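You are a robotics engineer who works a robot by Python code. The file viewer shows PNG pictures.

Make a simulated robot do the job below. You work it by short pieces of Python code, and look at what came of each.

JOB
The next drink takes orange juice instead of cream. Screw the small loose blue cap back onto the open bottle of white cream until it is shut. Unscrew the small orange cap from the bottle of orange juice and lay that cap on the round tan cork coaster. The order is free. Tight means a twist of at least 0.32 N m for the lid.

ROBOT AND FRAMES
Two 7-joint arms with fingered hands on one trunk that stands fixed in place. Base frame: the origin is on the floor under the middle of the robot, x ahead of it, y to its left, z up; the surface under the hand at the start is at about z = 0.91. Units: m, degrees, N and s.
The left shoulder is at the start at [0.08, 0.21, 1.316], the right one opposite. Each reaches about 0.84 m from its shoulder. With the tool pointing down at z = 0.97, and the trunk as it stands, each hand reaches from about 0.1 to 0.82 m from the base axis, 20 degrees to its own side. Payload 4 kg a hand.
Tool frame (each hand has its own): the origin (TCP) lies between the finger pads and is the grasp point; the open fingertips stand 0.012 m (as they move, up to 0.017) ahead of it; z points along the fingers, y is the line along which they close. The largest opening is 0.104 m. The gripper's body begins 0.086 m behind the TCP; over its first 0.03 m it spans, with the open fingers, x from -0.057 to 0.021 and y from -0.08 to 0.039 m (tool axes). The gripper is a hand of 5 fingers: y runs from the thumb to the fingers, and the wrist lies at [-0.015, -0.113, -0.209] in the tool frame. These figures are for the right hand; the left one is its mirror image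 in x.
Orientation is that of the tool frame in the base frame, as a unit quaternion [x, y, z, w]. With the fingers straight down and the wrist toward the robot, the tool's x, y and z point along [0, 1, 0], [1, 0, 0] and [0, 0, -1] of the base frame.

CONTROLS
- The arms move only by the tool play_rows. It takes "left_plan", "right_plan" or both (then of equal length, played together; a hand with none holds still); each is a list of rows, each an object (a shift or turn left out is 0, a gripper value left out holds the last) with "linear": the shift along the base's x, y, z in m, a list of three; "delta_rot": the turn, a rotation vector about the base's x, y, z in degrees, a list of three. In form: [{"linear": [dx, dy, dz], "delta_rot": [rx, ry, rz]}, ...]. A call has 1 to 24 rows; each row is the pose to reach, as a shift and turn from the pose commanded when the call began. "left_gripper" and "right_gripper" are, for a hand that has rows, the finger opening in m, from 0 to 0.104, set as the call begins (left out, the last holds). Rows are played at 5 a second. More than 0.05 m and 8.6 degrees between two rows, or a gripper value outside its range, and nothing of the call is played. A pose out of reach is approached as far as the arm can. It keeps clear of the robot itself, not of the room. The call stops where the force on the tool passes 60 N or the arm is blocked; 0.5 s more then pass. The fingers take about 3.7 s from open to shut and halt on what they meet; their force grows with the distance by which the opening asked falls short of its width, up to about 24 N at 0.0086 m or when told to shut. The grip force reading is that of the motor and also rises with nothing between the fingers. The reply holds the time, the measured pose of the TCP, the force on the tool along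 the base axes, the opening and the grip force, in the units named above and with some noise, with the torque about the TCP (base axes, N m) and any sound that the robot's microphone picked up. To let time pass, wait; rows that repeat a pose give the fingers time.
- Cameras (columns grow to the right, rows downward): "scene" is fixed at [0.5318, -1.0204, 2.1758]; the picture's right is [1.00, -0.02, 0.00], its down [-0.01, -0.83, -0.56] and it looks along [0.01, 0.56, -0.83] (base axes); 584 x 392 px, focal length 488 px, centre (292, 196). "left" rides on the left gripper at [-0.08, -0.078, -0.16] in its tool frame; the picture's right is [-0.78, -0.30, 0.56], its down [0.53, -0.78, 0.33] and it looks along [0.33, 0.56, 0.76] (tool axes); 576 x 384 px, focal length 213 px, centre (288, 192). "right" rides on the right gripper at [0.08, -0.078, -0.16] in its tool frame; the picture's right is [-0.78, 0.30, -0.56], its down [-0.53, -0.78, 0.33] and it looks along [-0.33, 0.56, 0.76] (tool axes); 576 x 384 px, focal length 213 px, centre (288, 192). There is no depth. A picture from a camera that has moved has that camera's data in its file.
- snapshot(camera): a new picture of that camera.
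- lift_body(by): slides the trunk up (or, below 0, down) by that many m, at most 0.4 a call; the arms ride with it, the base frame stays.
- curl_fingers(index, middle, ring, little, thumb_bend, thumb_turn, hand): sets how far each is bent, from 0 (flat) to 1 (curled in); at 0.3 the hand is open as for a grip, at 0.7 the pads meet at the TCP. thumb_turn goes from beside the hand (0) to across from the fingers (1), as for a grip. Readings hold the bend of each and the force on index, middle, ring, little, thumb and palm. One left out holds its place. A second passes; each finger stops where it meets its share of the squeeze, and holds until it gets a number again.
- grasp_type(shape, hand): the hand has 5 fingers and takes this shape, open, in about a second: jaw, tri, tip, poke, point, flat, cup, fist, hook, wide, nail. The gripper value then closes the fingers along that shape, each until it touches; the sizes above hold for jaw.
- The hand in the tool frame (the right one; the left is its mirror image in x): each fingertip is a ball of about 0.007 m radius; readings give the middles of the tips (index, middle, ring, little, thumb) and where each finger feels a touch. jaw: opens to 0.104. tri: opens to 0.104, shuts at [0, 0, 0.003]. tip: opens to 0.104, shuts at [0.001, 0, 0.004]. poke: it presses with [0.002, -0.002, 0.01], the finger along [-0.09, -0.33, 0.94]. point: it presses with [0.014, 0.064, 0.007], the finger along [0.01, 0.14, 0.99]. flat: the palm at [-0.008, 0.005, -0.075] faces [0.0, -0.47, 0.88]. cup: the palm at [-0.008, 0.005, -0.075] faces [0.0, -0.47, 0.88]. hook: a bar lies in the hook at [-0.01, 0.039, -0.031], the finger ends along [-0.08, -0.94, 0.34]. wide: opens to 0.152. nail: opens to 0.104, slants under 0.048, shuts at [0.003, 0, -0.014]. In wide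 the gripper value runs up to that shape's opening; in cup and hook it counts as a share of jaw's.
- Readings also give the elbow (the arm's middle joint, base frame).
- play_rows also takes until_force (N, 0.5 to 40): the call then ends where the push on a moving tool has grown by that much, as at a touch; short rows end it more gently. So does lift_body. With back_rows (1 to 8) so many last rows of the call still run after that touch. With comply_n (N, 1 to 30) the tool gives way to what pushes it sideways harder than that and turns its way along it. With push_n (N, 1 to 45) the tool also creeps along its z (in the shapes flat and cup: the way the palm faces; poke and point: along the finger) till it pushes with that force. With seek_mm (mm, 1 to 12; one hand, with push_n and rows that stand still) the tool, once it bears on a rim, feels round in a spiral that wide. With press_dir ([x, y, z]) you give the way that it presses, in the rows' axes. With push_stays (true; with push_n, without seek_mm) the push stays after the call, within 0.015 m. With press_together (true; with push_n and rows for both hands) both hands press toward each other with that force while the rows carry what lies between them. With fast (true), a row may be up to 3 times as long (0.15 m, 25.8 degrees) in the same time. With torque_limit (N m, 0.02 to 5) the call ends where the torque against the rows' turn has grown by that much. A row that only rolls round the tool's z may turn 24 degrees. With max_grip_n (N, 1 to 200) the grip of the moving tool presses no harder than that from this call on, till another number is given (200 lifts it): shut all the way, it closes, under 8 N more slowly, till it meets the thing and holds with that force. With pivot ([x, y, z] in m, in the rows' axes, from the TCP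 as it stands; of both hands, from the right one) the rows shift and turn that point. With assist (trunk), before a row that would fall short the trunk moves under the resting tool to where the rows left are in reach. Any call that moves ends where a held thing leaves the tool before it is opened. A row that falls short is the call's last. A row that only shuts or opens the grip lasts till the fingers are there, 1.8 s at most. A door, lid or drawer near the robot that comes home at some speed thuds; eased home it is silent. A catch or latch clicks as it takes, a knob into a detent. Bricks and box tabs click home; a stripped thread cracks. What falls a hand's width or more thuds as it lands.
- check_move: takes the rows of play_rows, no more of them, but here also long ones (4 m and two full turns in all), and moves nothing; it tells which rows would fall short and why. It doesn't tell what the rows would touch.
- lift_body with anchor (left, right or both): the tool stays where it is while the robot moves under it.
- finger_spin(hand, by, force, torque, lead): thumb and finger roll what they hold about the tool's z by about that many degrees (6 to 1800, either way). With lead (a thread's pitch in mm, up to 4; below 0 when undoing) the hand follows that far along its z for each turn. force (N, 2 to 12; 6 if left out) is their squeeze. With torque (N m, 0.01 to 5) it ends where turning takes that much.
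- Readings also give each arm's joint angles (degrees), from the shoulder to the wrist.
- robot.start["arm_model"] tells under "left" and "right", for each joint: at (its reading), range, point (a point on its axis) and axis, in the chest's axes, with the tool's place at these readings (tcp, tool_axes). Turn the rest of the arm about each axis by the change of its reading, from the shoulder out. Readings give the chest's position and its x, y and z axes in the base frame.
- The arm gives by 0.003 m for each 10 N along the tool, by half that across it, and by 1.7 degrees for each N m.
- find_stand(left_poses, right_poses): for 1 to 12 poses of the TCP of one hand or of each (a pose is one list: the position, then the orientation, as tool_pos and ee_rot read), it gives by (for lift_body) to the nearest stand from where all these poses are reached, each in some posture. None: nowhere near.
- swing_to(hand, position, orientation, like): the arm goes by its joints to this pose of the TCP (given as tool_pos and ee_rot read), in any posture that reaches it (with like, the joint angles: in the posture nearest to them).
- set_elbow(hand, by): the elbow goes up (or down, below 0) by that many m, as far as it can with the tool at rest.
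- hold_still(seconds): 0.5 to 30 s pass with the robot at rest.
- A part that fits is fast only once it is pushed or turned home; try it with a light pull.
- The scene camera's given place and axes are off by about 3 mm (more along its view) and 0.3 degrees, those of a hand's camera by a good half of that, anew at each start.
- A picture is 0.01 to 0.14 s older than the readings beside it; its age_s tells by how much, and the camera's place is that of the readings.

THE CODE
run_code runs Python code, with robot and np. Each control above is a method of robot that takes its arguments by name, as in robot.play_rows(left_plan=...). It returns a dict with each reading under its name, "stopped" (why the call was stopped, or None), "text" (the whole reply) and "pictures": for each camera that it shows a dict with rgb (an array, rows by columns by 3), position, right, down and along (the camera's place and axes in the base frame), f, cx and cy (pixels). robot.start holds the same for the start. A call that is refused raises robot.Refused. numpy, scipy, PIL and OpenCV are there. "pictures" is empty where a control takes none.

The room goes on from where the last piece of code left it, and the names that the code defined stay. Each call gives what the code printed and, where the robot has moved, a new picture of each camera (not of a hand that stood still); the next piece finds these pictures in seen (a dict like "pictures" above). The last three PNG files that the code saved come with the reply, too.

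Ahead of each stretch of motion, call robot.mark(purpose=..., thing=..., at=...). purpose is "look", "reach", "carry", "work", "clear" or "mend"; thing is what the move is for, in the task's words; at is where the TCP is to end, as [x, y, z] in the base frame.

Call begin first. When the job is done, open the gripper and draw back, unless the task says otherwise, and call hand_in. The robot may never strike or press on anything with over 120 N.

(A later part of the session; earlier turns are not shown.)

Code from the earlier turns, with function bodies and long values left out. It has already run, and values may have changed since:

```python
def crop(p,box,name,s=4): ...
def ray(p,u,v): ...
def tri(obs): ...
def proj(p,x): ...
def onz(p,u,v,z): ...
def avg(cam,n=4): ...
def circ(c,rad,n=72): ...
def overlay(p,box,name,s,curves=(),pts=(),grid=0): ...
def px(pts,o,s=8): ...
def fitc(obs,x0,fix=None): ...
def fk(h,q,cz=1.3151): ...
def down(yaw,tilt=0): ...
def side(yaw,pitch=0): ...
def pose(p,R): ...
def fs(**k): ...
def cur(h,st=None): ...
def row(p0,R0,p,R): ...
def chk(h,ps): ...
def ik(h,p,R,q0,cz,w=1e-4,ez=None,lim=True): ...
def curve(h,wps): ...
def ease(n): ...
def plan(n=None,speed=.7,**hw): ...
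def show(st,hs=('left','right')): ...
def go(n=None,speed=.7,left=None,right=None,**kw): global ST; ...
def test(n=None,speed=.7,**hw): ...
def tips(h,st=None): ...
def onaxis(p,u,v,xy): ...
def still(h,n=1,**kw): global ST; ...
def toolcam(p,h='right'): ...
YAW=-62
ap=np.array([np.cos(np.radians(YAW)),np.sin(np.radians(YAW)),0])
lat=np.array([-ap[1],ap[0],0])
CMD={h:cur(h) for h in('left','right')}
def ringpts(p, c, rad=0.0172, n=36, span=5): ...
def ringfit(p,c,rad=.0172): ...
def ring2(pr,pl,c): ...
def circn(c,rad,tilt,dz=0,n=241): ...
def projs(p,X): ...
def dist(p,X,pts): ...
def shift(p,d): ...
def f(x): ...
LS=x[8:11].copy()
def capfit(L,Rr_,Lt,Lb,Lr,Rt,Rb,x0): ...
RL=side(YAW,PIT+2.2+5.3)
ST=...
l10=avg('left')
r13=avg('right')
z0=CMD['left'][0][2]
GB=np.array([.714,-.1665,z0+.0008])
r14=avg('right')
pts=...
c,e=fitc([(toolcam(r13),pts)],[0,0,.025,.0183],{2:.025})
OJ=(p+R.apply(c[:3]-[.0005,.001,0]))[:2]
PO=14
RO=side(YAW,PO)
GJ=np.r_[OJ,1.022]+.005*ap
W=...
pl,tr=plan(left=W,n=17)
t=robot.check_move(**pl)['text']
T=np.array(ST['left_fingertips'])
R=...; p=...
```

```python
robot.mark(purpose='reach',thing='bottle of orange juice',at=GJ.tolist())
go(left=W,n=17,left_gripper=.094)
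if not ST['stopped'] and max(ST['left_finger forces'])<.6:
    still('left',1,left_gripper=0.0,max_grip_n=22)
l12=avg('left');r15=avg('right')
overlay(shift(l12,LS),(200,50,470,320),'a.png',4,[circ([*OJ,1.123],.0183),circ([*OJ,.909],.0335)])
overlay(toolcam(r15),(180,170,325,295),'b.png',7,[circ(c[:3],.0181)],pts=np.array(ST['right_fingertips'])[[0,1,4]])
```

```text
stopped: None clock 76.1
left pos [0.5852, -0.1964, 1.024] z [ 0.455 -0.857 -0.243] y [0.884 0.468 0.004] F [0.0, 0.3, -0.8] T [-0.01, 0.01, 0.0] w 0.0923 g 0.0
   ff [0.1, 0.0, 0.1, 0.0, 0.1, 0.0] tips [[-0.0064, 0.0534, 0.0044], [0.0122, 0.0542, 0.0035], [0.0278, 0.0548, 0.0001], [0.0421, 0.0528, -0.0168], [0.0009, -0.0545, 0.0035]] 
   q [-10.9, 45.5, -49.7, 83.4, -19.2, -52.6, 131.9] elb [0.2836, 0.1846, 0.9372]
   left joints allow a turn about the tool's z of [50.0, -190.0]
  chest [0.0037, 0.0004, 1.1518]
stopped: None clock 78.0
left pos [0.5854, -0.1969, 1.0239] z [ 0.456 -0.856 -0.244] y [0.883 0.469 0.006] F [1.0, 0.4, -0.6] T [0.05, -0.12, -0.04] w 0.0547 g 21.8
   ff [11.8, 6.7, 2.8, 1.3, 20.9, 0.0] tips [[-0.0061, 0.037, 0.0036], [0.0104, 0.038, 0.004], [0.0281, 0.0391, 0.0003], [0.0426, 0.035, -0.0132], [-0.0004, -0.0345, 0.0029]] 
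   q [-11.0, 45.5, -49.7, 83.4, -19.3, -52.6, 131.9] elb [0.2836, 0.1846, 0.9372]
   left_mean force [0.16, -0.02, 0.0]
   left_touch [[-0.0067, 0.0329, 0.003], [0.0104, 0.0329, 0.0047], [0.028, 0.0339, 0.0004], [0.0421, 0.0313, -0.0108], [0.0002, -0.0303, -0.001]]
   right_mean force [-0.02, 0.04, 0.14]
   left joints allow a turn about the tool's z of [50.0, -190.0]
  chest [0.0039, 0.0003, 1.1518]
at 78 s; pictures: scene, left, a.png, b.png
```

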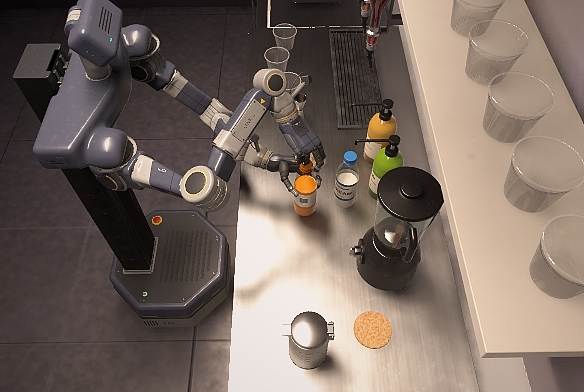

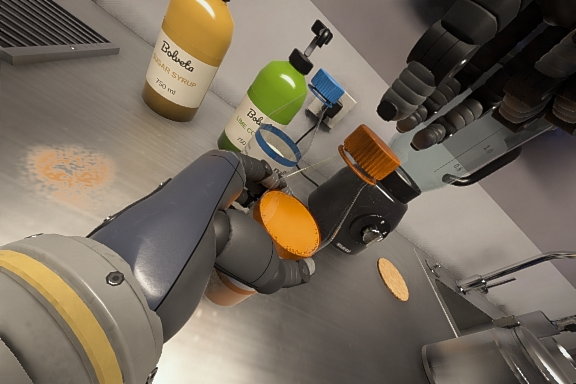

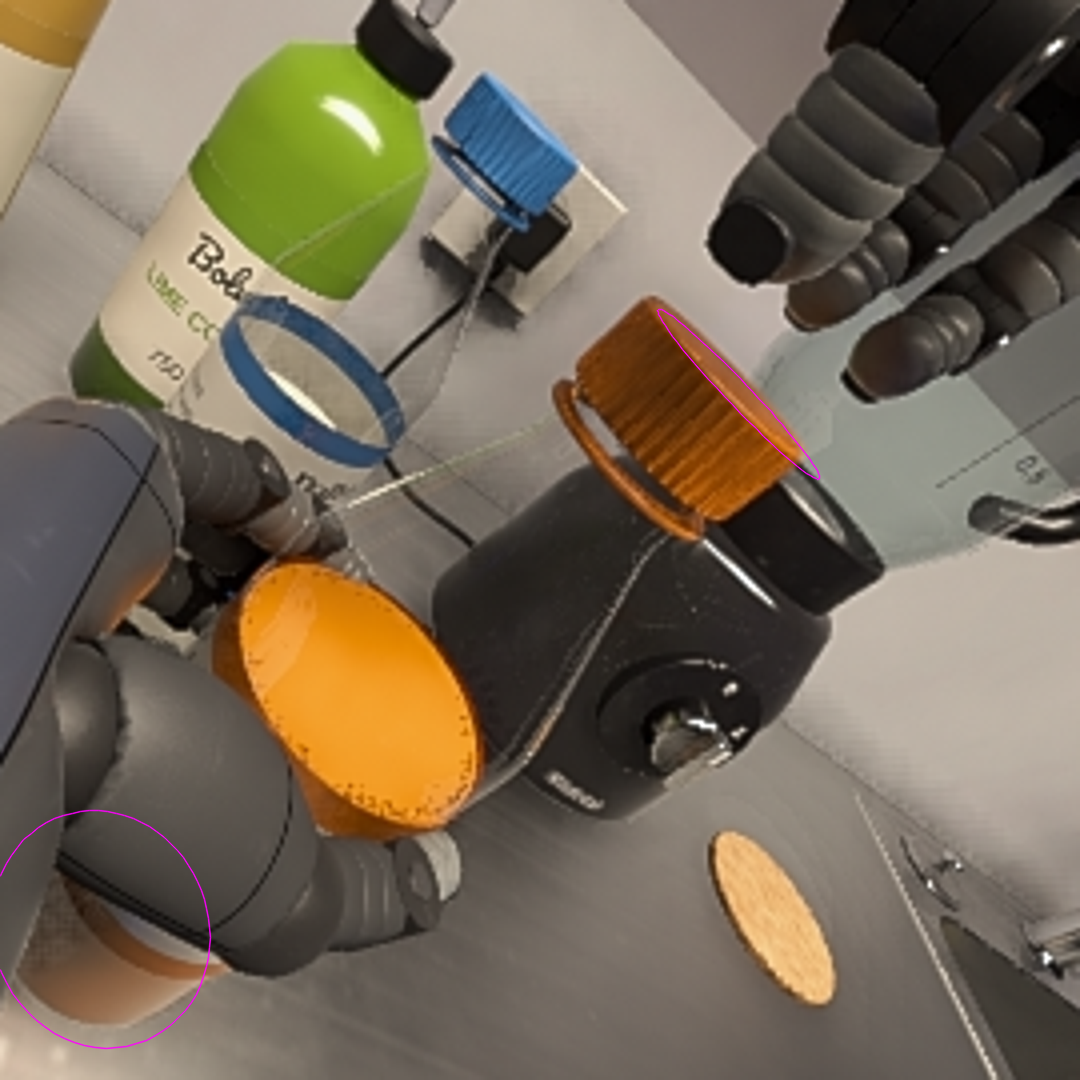

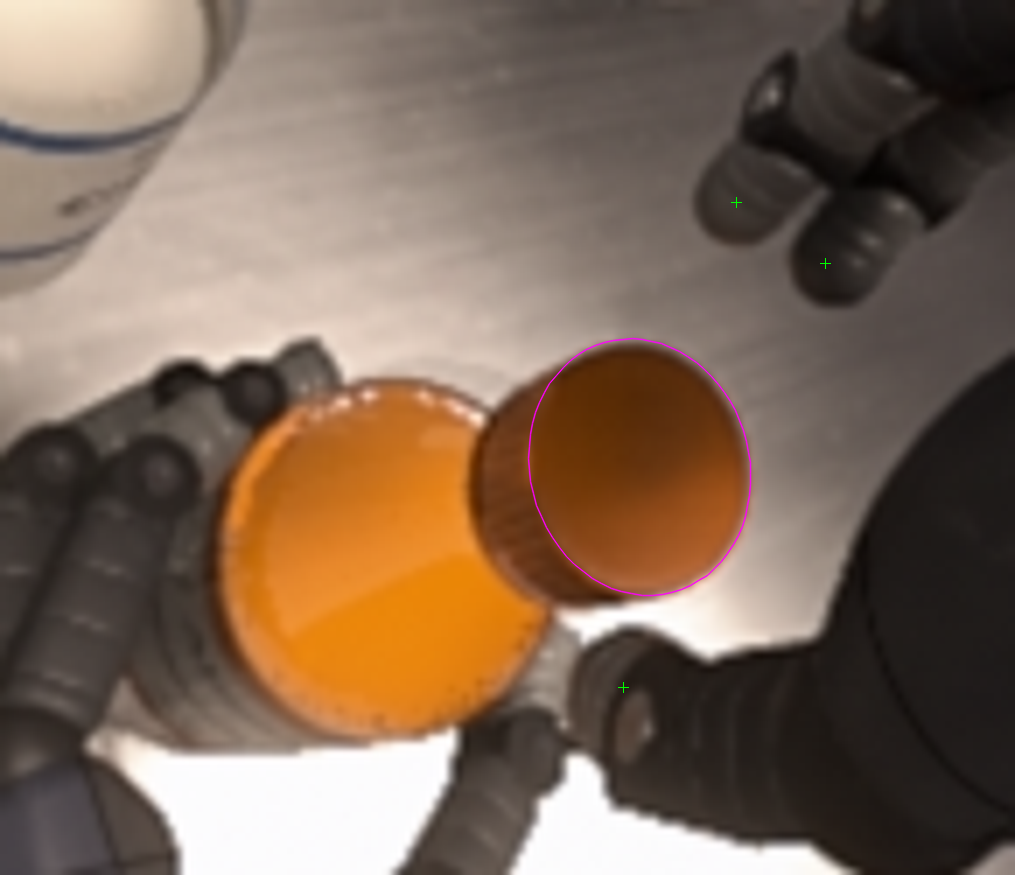

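```python
robot.mark(purpose='reach',thing='small orange cap',at=[*map(float,OJ),1.12])
PC=CMD['right'][0]+[-.001,-.0013,-.0285]
go(right=[(PC,down(-45))],n=4)
r16=avg('right')
overlay(toolcam(r16),(205,180,325,295),'b.png',8,[circ([0,0,-.004],.0183)],pts=np.array(ST['right_fingertips'])[[0,1,4]])
if not ST['stopped'] and max(ST['right_finger forces'])<.6:
    still('right',1,right_gripper=0.0,max_grip_n=200);show(ST,['left'])
print(robot.check_move(right_plan=[{'delta_rot':[0,0,10*(i+1)]} for i in range(17)])['text'])
q=np.array(ST['right_joint angles'])
for y in range(-30,125,15):
    q,e=ik('right',PC,down(y),q,1.152);pts=fk('right',q,1.152)[2];print(y,q.round(),round(e,4),pts[3].round(2),pts[5].round(2))
l13=avg('left');crop(l13,(290,70,470,230),'a.png',6)
```

```text
stopped: None clock 79.4
right pos [0.584, -0.1933, 1.1218] z [ 0.002  0.001 -1.   ] y [ 0.706 -0.708  0.001] F [0.2, -0.1, 0.1] T [-0.02, 0.04, 0.01] w 0.0516 g 0.1
   ff [0.0, 0.0, 0.0, 0.0, 0.1, 0.1] tips [[0.0085, 0.0334, 0.0048], [-0.0078, 0.0328, 0.0041], [-0.0252, -0.007, -0.0551], [-0.0361, -0.0081, -0.0622], [0.0005, -0.0338, 0.0031]] 
   q [26.7, 106.5, -73.0, 74.1, 62.3, -110.3, 83.1] elb [0.3272, -0.3597, 1.2301]
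   left_touch [[-0.0052, 0.0328, 0.0025], [0.0108, 0.0327, 0.004], [0.0274, 0.0339, -0.0003], [0.0421, 0.0308, -0.0101], [0.0001, -0.0299, -0.0006]]
   right joints allow a turn about the tool's z of [20.0, -150.0]
  chest [0.0039, 0.0004, 1.1513]
stopped: None clock 81.1
right pos [0.5838, -0.1932, 1.1216] z [ 0.002  0.001 -1.   ] y [ 0.706 -0.708  0.001] F [-0.3, -0.1, -0.7] T [-0.01, -0.01, 0.0] w 0.0248 g 16.9
   ff [9.0, 7.7, 0.0, 0.1, 16.0, 0.0] tips [[0.0087, 0.019, 0.0034], [-0.0075, 0.0176, 0.0041], [-0.025, -0.0069, -0.0608], [-0.0366, -0.0065, -0.0657], [-0.0016, -0.0239, 0.0028]] 
   q [26.7, 106.5, -73.0, 74.2, 62.3, -110.3, 83.1] elb [0.3326, -0.3575, 1.2288]
   left_mean force [0.5, -0.19, 0.12]
   left_touch [[-0.0056, 0.0332, 0.0034], [0.0107, 0.0329, 0.0032], [0.028, 0.034, 0.0002], [0.0425, 0.0313, -0.0098], [0.0003, -0.0305, -0.0005]]
   right_mean force [0.04, 0.09, 0.07]
   right_touch [[0.0071, 0.015, 0.0045], [-0.0058, 0.013, 0.004], None, None, [0.0009, -0.0195, 0.0034]]
   right joints allow a turn about the tool's z of [20.0, -150.0]
  chest [0.0037, 0.0007, 1.1508]
stopped: None clock 81.1
left pos [0.5857, -0.1966, 1.0241] z [ 0.454 -0.857 -0.244] y [0.884 0.467 0.007] F [0.9, 0.0, 0.7] T [0.07, -0.07, -0.03] w 0.0543 g 21.7
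   ff [12.2, 7.0, 2.8, 1.3, 20.9, 0.0] tips [[-0.0061, 0.037, 0.0036], [0.0104, 0.038, 0.004], [0.0281, 0.0391, 0.0003], [0.0428, 0.0351, -0.0124], [-0.0004, -0.0345, 0.0029]] 
   q [-10.9, 45.6, -49.7, 83.4, -19.2, -52.6, 131.8] elb [0.2836, 0.1846, 0.9372]
   left_mean force [0.5, -0.19, 0.12]
   left_touch [[-0.0056, 0.0332, 0.0034], [0.0107, 0.0329, 0.0032], [0.028, 0.034, 0.0002], [0.0425, 0.0313, -0.0098], [0.0003, -0.0305, -0.0005]]
   right_mean force [0.04, 0.09, 0.07]
   right_touch [[0.0071, 0.015, 0.0045], [-0.0058, 0.013, 0.004], None, None, [0.0009, -0.0195, 0.0034]]
   right joints allow a turn about the tool's z of [20.0, -150.0]
  chest [0.0037, 0.0007, 1.1508]
right hand would fall short: row 16, 17 (row 16: joint 6 at its end (1 is at the shoulder); short by 0.0 m and 4.0 degrees; the last pose is in reach with the trunk moved by 0.1 m; with assist the robot looks for a place from which the rows are in reach)
right fingertips at the last pose, as now bent (base frame): [[0.565, -0.181, 1.117], [0.581, -0.173, 1.117], [0.608, -0.183, 1.181], [0.617, -0.177, 1.187], [0.598, -0.211, 1.118]]
-30 [  32.  105.  -70.   79.   64. -103.   70.] 0.0 [ 0.32 -0.38  1.22] [ 0.47 -0.15  1.33]
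-15 [ 36. 103. -66.  82.  67. -96.  56.] 0.0 [ 0.31 -0.4   1.21] [ 0.47 -0.18  1.33]
0 [ 39. 100. -63.  82.  71. -90.  40.] 0.0 [ 0.3  -0.41  1.19] [ 0.47 -0.21  1.33]
15 [ 41.  97. -60.  80.  76. -87.  22.] 0.0 [ 0.29 -0.42  1.18] [ 0.47 -0.23  1.33]
30 [ 41.  94. -56.  75.  83. -87.   4.] 0.0 [ 0.3  -0.42  1.16] [ 0.49 -0.26  1.33]
45 [ 39.  93. -53.  69.  89. -89. -14.] 0.0 [ 0.3  -0.41  1.16] [ 0.51 -0.28  1.33]
60 [ 36.  93. -52.  60.  95. -94. -32.] 0.0 [ 0.31 -0.4   1.16] [ 0.54 -0.3   1.33]
75 [  32.   95.  -51.   50.   99. -101.  -49.] 0.0 [ 0.33 -0.38  1.16] [ 0.56 -0.3   1.33]
90 [  26.   97.  -51.   38.  101. -109.  -66.] 0.0 [ 0.34 -0.35  1.18] [ 0.59 -0.3   1.33]
105 [  20.  103.  -64.   23.  112. -115.  -86.] 0.0 [ 0.35 -0.33  1.21] [ 0.62 -0.3   1.33]
120 [  15.  113. -124.   18.  164. -115. -108.] 0.0116 [ 0.34 -0.3   1.28] [ 0.63 -0.28  1.33]
at 81 s; pictures: scene, right, b.png, a.png
```

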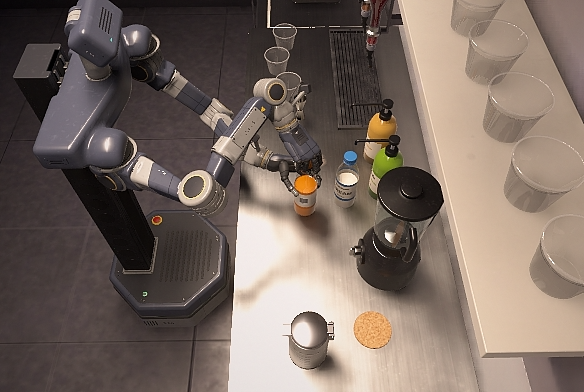

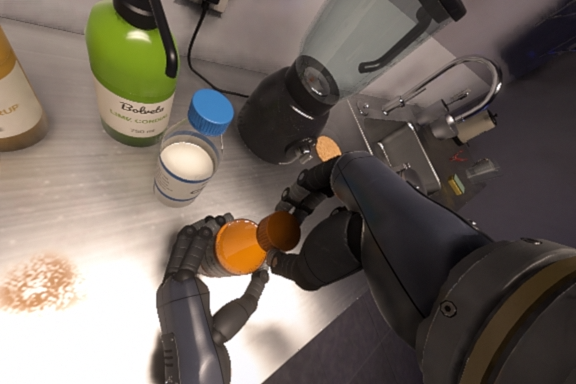

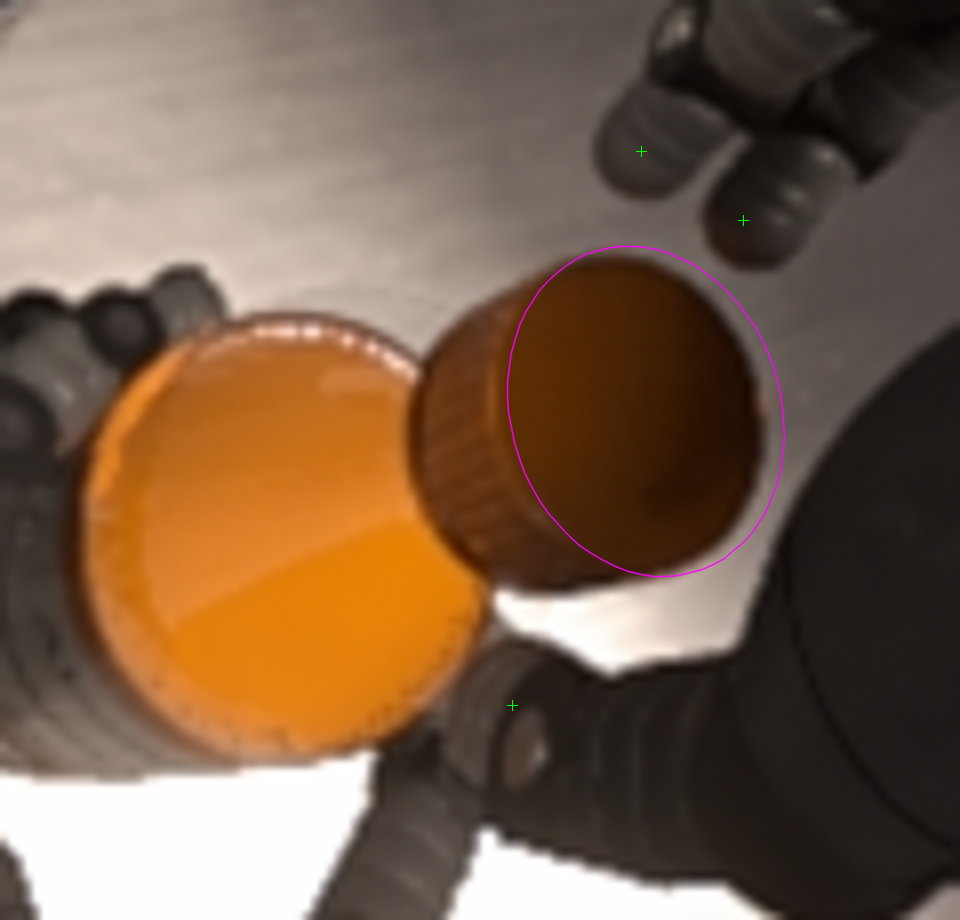

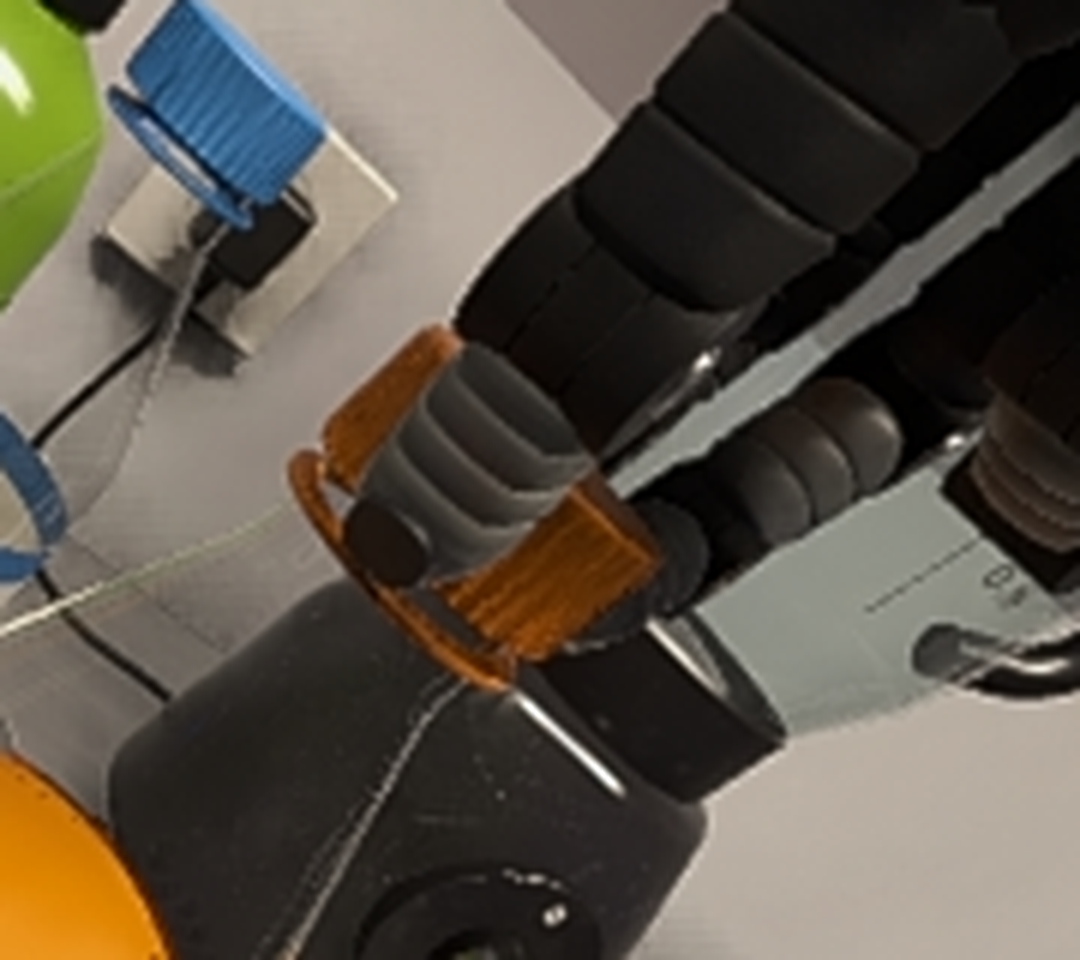

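```python
robot.mark(purpose='work',thing='small orange cap',at=[*map(float,OJ),1.124])
off=np.array([.001,-.0022,0]);AX=PC+down(-45).apply(off)
def turn(yaws,zs,off,**kw):
    global ST
    tr=[(AX+[0,0,z]-down(y).apply(off),down(y)) for y,z in zip(yaws,zs)]
    ST=robot.play_rows(right_plan=[row(*CMD['right'],p,R) for p,R in tr],**kw)
    CMD['right']=tr[-1] if not ST['stopped'] else cur('right');show(ST)
ys=-45+np.cumsum([2,3,3,3,3,3,4,4,5,5,5,5.])
turn(ys,(ys+45)/360*.003,off,torque_limit=1.0,max_grip_n=24)
l14=avg('left');r17=avg('right')
crop(l14,(200,50,470,320),'a.png',4)
overlay(toolcam(r17),(205,180,325,295),'b.png',8,[circ([0,0,-.004],.0183)],pts=np.array(ST['right_fingertips'])[[0,1,4]])
```

```text
stopped: None clock 84.7
left pos [0.5849, -0.1962, 1.0243] z [ 0.454 -0.857 -0.245] y [0.884 0.467 0.003] F [-1.6, 1.1, 0.5] T [0.01, 0.01, 0.02] w 0.054 g 21.9
   ff [11.3, 6.5, 3.2, 0.8, 21.4, 0.0] tips [[-0.0061, 0.037, 0.0036], [0.0104, 0.038, 0.004], [0.0266, 0.0389, -0.0003], [0.0424, 0.0351, -0.0126], [-0.0004, -0.0345, 0.0029]] 
   q [-10.9, 45.4, -49.6, 83.5, -19.2, -52.6, 131.8] elb [0.2836, 0.1846, 0.9372]
right pos [0.5856, -0.1912, 1.1213] z [ 0.     0.003 -1.   ] y [ 1.    -0.004 -0.   ] F [1.2, -1.2, 0.3] T [-0.01, -0.02, 0.03] w 0.0236 g 17.9
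   ff [10.1, 9.1, 0.0, 0.1, 15.9, 0.0] tips [[0.0105, 0.0177, 0.0044], [-0.0075, 0.0176, 0.0041], [-0.0247, -0.0045, -0.0658], [-0.0363, -0.005, -0.0695], [-0.0042, -0.0245, 0.0031]] 
   q [39.3, 100.2, -63.5, 81.7, 71.2, -90.0, 40.4] elb [0.296, -0.4121, 1.1966]
   left_touch [[-0.0051, 0.0327, 0.0032], [0.0111, 0.0326, 0.0032], [0.0265, 0.0334, -0.0009], [0.0406, 0.0299, -0.0098], [0.0019, -0.0301, -0.0004]]
   right_touch [[0.0081, 0.0156, 0.0037], [-0.0054, 0.0132, 0.0045], None, None, [-0.0023, -0.0193, 0.0023]]
   right joints allow a turn about the tool's z of [60.0, -100.0]
  chest [0.0034, -0.0008, 1.1523]
at 85 s; pictures: scene, right, a.png, b.png
```

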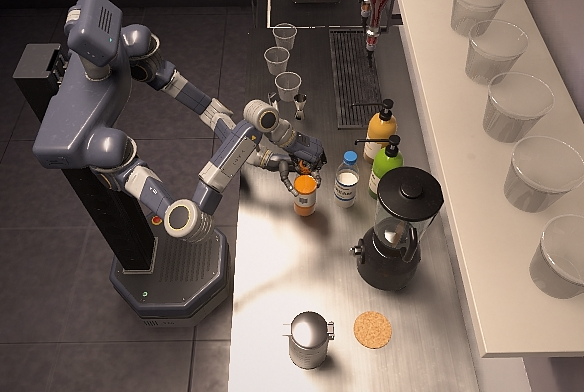

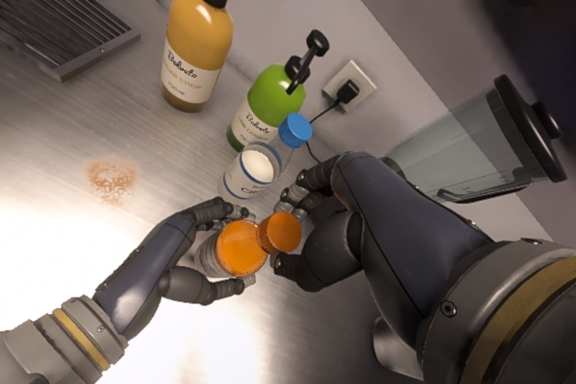

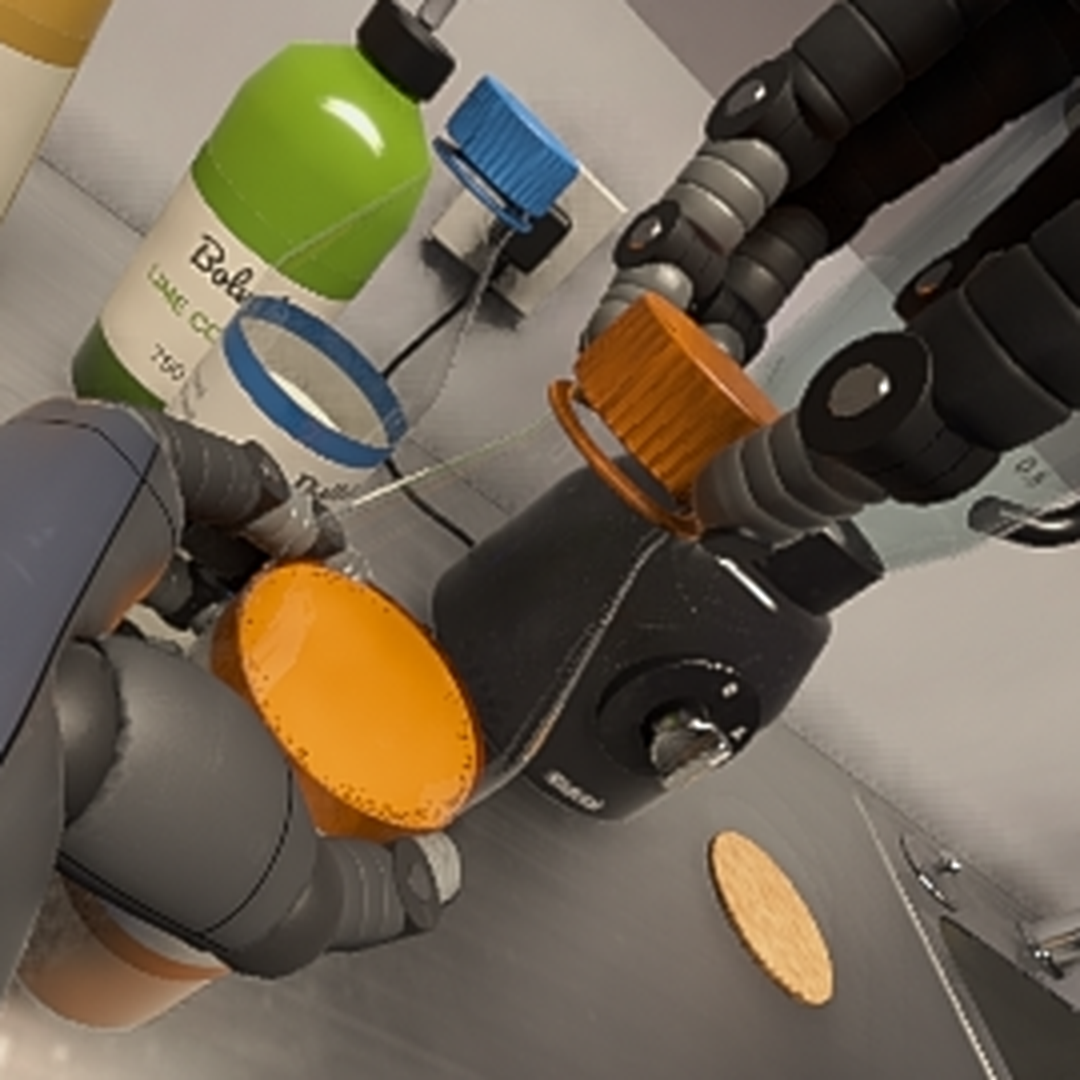

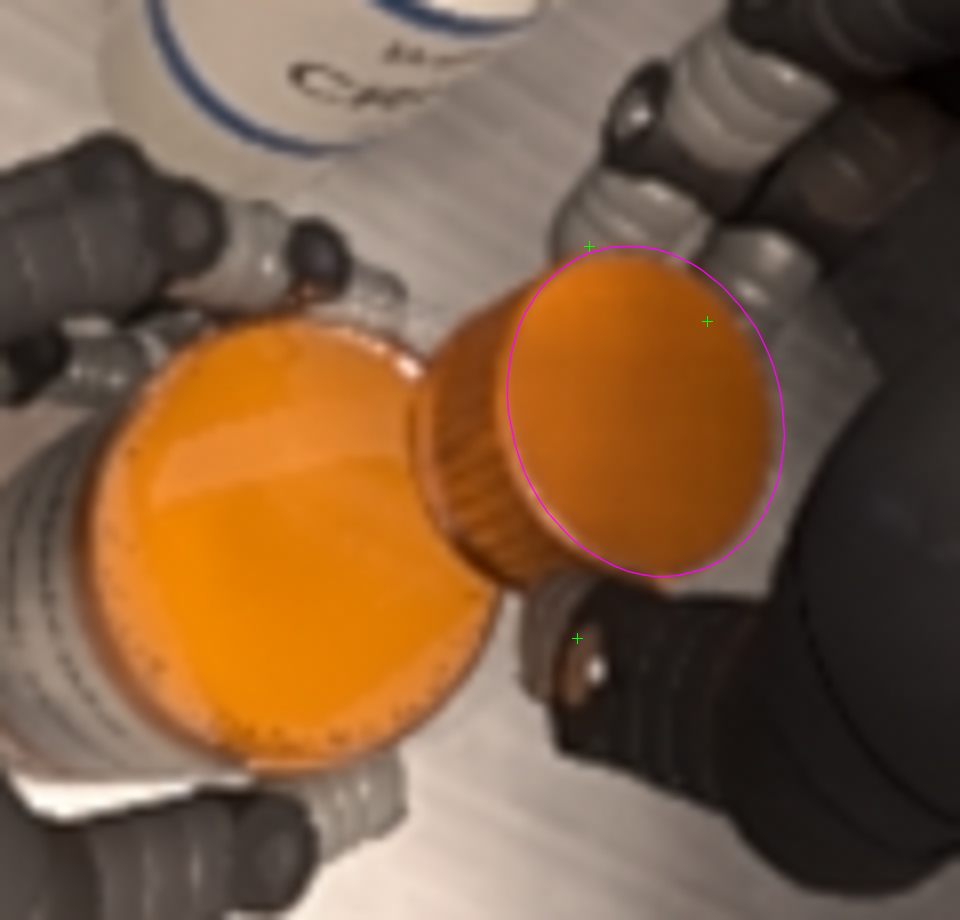

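```python
ys=97*ease(13)
turn(ys,(ys+45)/360*.0035,np.array([.0005,-.002,0]),torque_limit=.6)
l15=avg('left');r18=avg('right')
crop(l15,(200,50,470,320),'a.png',4)
overlay(toolcam(r18),(205,180,325,295),'b.png',8,[circ([0,0,-.004],.0183)],pts=np.array(ST['right_fingertips'])[[0,1,4]])
```

```text
stopped: None clock 87.7
left pos [0.5832, -0.1961, 1.0245] z [ 0.459 -0.855 -0.243] y [0.882 0.471 0.007] F [-2.8, 1.0, 0.5] T [0.09, -0.1, 0.05] w 0.0536 g 21.5
   ff [10.0, 6.9, 2.9, 1.5, 22.8, 0.1] tips [[-0.0046, 0.0363, 0.0033], [0.0109, 0.0371, 0.0042], [0.0274, 0.0381, -0.0004], [0.0414, 0.0338, -0.0125], [0.0002, -0.0353, 0.0039]] 
   q [-11.0, 45.3, -49.6, 83.6, -19.6, -52.7, 131.8] elb [0.2855, 0.1882, 0.934]
right pos [0.5834, -0.1858, 1.1235] z [-0.     0.008 -1.   ] y [-0.124  0.992  0.008] F [1.5, -1.2, 0.8] T [-0.07, -0.03, 0.03] w 0.0231 g 24.0
   ff [13.2, 10.8, 0.0, 0.0, 22.3, 0.1] tips [[0.008, 0.0185, 0.004], [-0.0091, 0.0161, 0.0036], [-0.0247, -0.0045, -0.0658], [-0.0363, -0.005, -0.0695], [-0.0002, -0.0235, 0.0029]] 
   q [22.9, 99.1, -52.7, 32.5, 102.7, -111.8, -73.9] elb [0.3475, -0.3423, 1.1892]
   left_touch [[-0.0055, 0.0321, 0.0024], [0.0103, 0.0325, 0.0033], [0.0279, 0.0334, -0.0005], [0.0419, 0.0297, -0.0107], [0.0012, -0.0311, -0.0005]]
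   right_touch [[0.007, 0.0155, 0.0038], [-0.0072, 0.0126, 0.004], None, None, [0.0003, -0.0189, 0.0031]]
   right joints allow a turn about the tool's z of [160.0, -10.0]
  chest [0.0037, -0.0007, 1.1525]
at 88 s; pictures: scene, right, a.png, b.png
```

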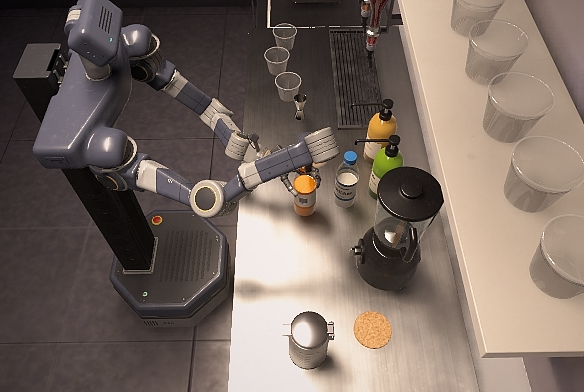

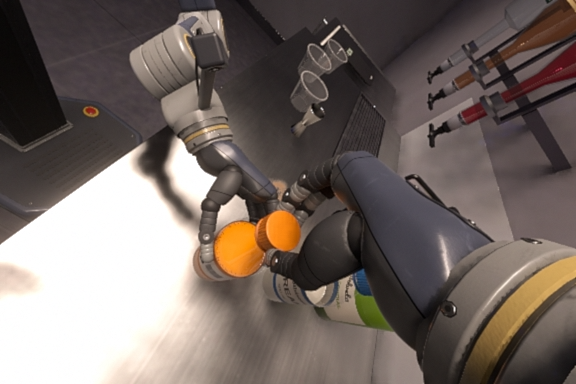

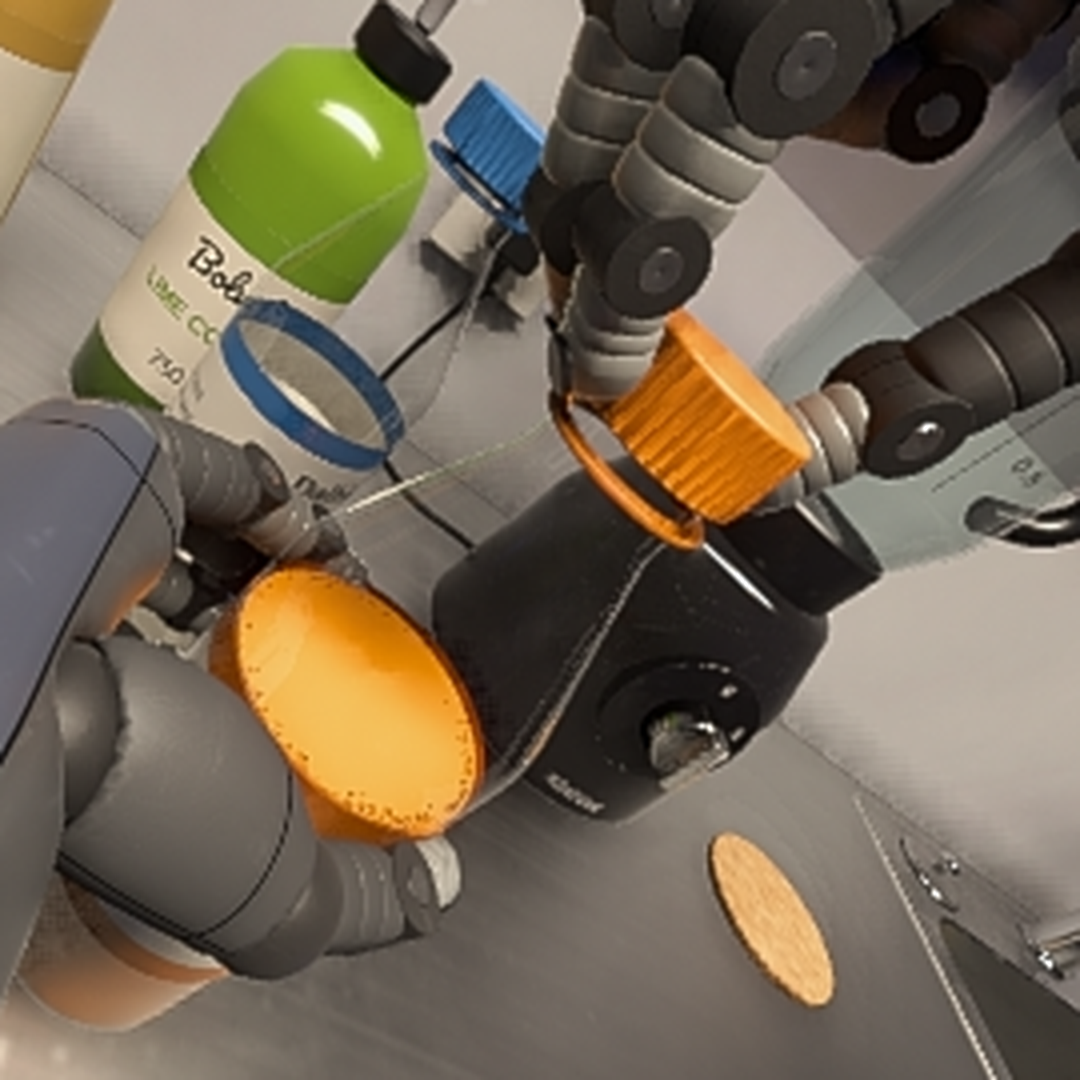

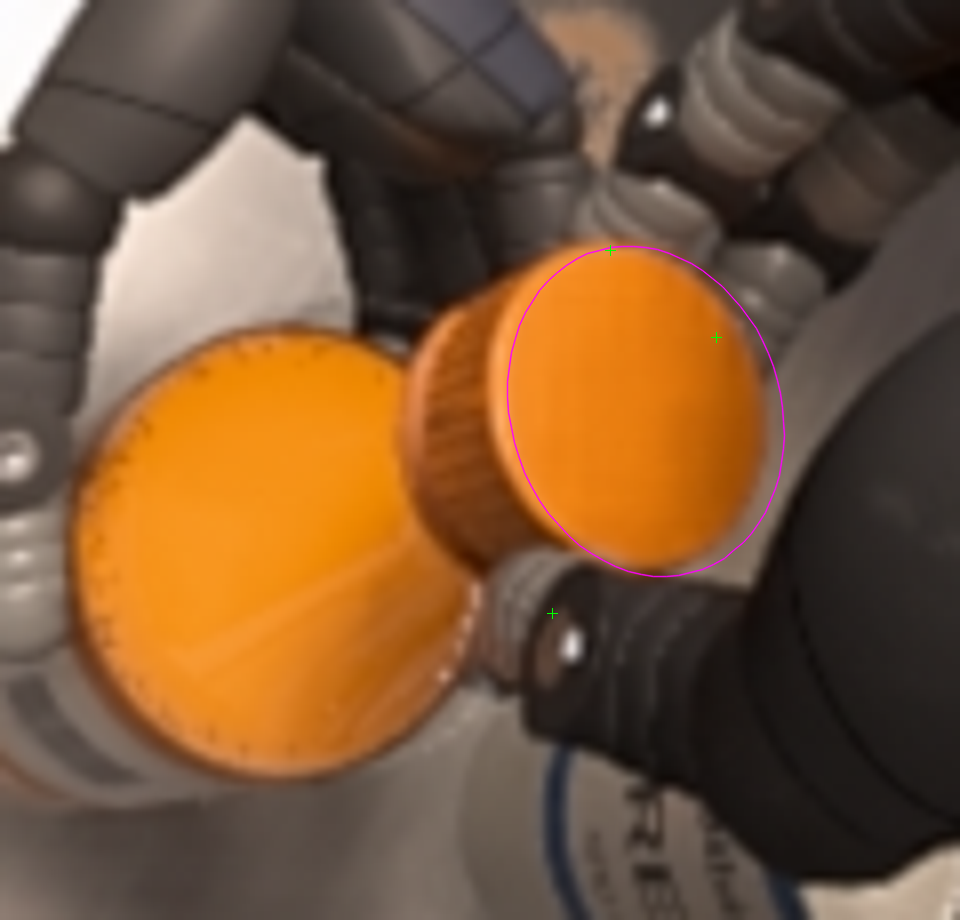

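```python
still('right',1,right_gripper=.048)
Z=np.zeros(3)
if max(ST['right_finger forces'])<.6:
    ys=97-145*ease(14);turn(ys,0*ys+.0014,Z)
    r19=avg('right');overlay(toolcam(r19),(205,180,325,295),'c.png',8,[circ([0,0,-.004],.0183)],pts=np.array(ST['right_fingertips'])[[0,1,4]])
    if not ST['stopped'] and max(ST['right_finger forces'])<.6:
        still('right',1,right_gripper=0.0,max_grip_n=14)
        if min(np.array(ST['right_finger forces'])[[0,1,4]])>2:
            ys=-48+145*ease(17);turn(ys,.0014+(ys+48)/360*.0035,Z,torque_limit=.6)
l16=avg('left');r20=avg('right')
crop(l16,(200,50,470,320),'a.png',4)
overlay(toolcam(r20),(205,180,325,295),'b.png',8,[circ([0,0,-.004],.0183)],pts=np.array(ST['right_fingertips'])[[0,1,4]])
```

```text
stopped: None clock 89.2
right pos [0.5845, -0.1861, 1.1224] z [-0.     0.008 -1.   ] y [-0.118  0.993  0.008] F [0.2, 0.2, -0.6] T [-0.03, -0.01, 0.01] w 0.0479 g 0.1
   ff [0.1, 0.1, 0.0, 0.1, 0.0, 0.1] tips [[0.0085, 0.0303, 0.0042], [-0.0079, 0.0306, 0.004], [-0.0253, -0.0056, -0.0575], [-0.0376, -0.0076, -0.0638], [0.0001, -0.0321, 0.0035]] 
   q [23.0, 99.1, -52.8, 32.5, 102.7, -111.8, -73.6] elb [0.3475, -0.3423, 1.1892]
   left_mean force [-0.68, -0.08, 0.68]
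   left_touch [[-0.0043, 0.0319, 0.0039], [0.0102, 0.0327, 0.0032], [0.0262, 0.032, 0.0003], [0.0419, 0.0309, -0.0102], [0.0006, -0.0315, -0.0012]]
   right_mean force [0.89, -0.46, 0.45]
   right joints allow a turn about the tool's z of [160.0, -10.0]
  chest [0.0043, -0.0004, 1.1531]
stopped: None clock 92.5
left pos [0.5845, -0.1972, 1.0243] z [ 0.453 -0.857 -0.247] y [0.885 0.466 0.007] F [0.4, -1.1, 0.4] T [0.05, -0.06, -0.01] w 0.0537 g 22.1
   ff [12.2, 7.0, 3.2, 0.8, 21.4, 0.0] tips [[-0.0064, 0.0362, 0.0041], [0.0109, 0.0371, 0.0042], [0.0274, 0.0381, -0.0004], [0.0414, 0.0338, -0.0125], [0.0005, -0.0352, 0.0023]] 
   q [-11.0, 45.5, -49.5, 83.4, -19.3, -52.5, 131.8] elb [0.2832, 0.1841, 0.9335]
right pos [0.5834, -0.1884, 1.1216] z [ 0.  0. -1.] y [ 0.664 -0.748  0.   ] F [0.0, -0.4, -0.1] T [-0.01, -0.03, 0.01] w 0.0479 g 0.1
   ff [0.0, 0.1, 0.0, 0.0, 0.0, 0.0] tips [[0.0085, 0.0303, 0.0042], [-0.0079, 0.0306, 0.004], [-0.0251, -0.0076, -0.055], [-0.0371, -0.0089, -0.0619], [0.0001, -0.0321, 0.0035]] 
   q [25.1, 108.0, -75.1, 72.4, 63.9, -111.1, 86.3] elb [0.3296, -0.3481, 1.2374]
   left_touch [[-0.0057, 0.0325, 0.0029], [0.0106, 0.0331, 0.0038], [0.0263, 0.0336, -0.0001], [0.0431, 0.0296, -0.0116], [0.0004, -0.031, -0.0018]]
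   right joints allow a turn about the tool's z of [10.0, -150.0]
  chest [0.0041, -0.0003, 1.1526]
stopped: None clock 94.0
right pos [0.5829, -0.1883, 1.1218] z [ 0.  0. -1.] y [ 0.665 -0.747  0.   ] F [1.3, -0.7, -0.2] T [0.0, -0.02, -0.05] w 0.0278 g 10.0
   ff [5.1, 3.4, 0.0, 0.0, 8.0, 0.1] tips [[0.0096, 0.0203, 0.004], [-0.0094, 0.0196, 0.0036], [-0.0251, -0.0069, -0.0596], [-0.036, -0.0062, -0.0649], [0.0, -0.0235, 0.0032]] 
   q [25.2, 108.0, -75.1, 72.5, 63.9, -111.1, 86.2] elb [0.3317, -0.3502, 1.2391]
   left_mean force [0.15, -0.08, 0.23]
   left_touch [[-0.0059, 0.0315, 0.0026], [0.0102, 0.0332, 0.0035], [0.0265, 0.0336, 0.0], [0.0425, 0.0297, -0.0114], [0.0003, -0.0316, -0.0012]]
   right_mean force [0.43, -0.32, 0.05]
   right_touch [[0.0063, 0.0162, 0.0041], [-0.0065, 0.0164, 0.0038], None, None, [-0.0003, -0.0174, 0.0034]]
   right joints allow a turn about the tool's z of [10.0, -150.0]
  chest [0.004, -0.0002, 1.1526]
stopped: None clock 97.8
left pos [0.5843, -0.1972, 1.0242] z [ 0.453 -0.857 -0.247] y [0.885 0.466 0.007] F [0.3, -0.4, -0.5] T [0.03, -0.04, 0.0] w 0.0537 g 21.4
   ff [12.1, 6.9, 3.1, 1.0, 21.3, 0.1] tips [[-0.0064, 0.0362, 0.0041], [0.0109, 0.0371, 0.0042], [0.0274, 0.0381, -0.0004], [0.0414, 0.0338, -0.0125], [0.0005, -0.0352, 0.0023]] 
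   q [-11.1, 45.5, -49.5, 83.4, -19.3, -52.7, 131.7] elb [0.2832, 0.1841, 0.9335]
right pos [0.5824, -0.1889, 1.1238] z [-0.004 -0.    -1.   ] y [-0.118  0.993  0.   ] F [-0.5, 0.3, 0.5] T [0.01, -0.02, 0.01] w 0.0278 g 9.2
   ff [4.9, 3.6, 0.0, 0.1, 9.0, 0.1] tips [[0.0096, 0.0203, 0.004], [-0.0094, 0.0196, 0.0036], [-0.0246, -0.004, -0.0654], [-0.0373, -0.0059, -0.0705], [-0.0001, -0.0226, 0.0019]] 
   q [23.1, 99.7, -53.5, 32.0, 103.1, -112.2, -73.9] elb [0.3514, -0.3411, 1.1929]
   left_touch [[-0.0054, 0.0311, 0.0032], [0.011, 0.0324, 0.0038], [0.0267, 0.0332, 0.0002], [0.0421, 0.0295, -0.0102], [-0.0006, -0.0309, -0.001]]
   right_touch [[0.0067, 0.0158, 0.0041], [-0.0068, 0.0154, 0.0036], None, None, [-0.0001, -0.018, 0.0037]]
   right joints allow a turn about the tool's z of [100.0, -10.0]
  chest [0.0036, -0.0024, 1.1523]
at 98 s; pictures: scene, right, c.png, a.png, b.png
```

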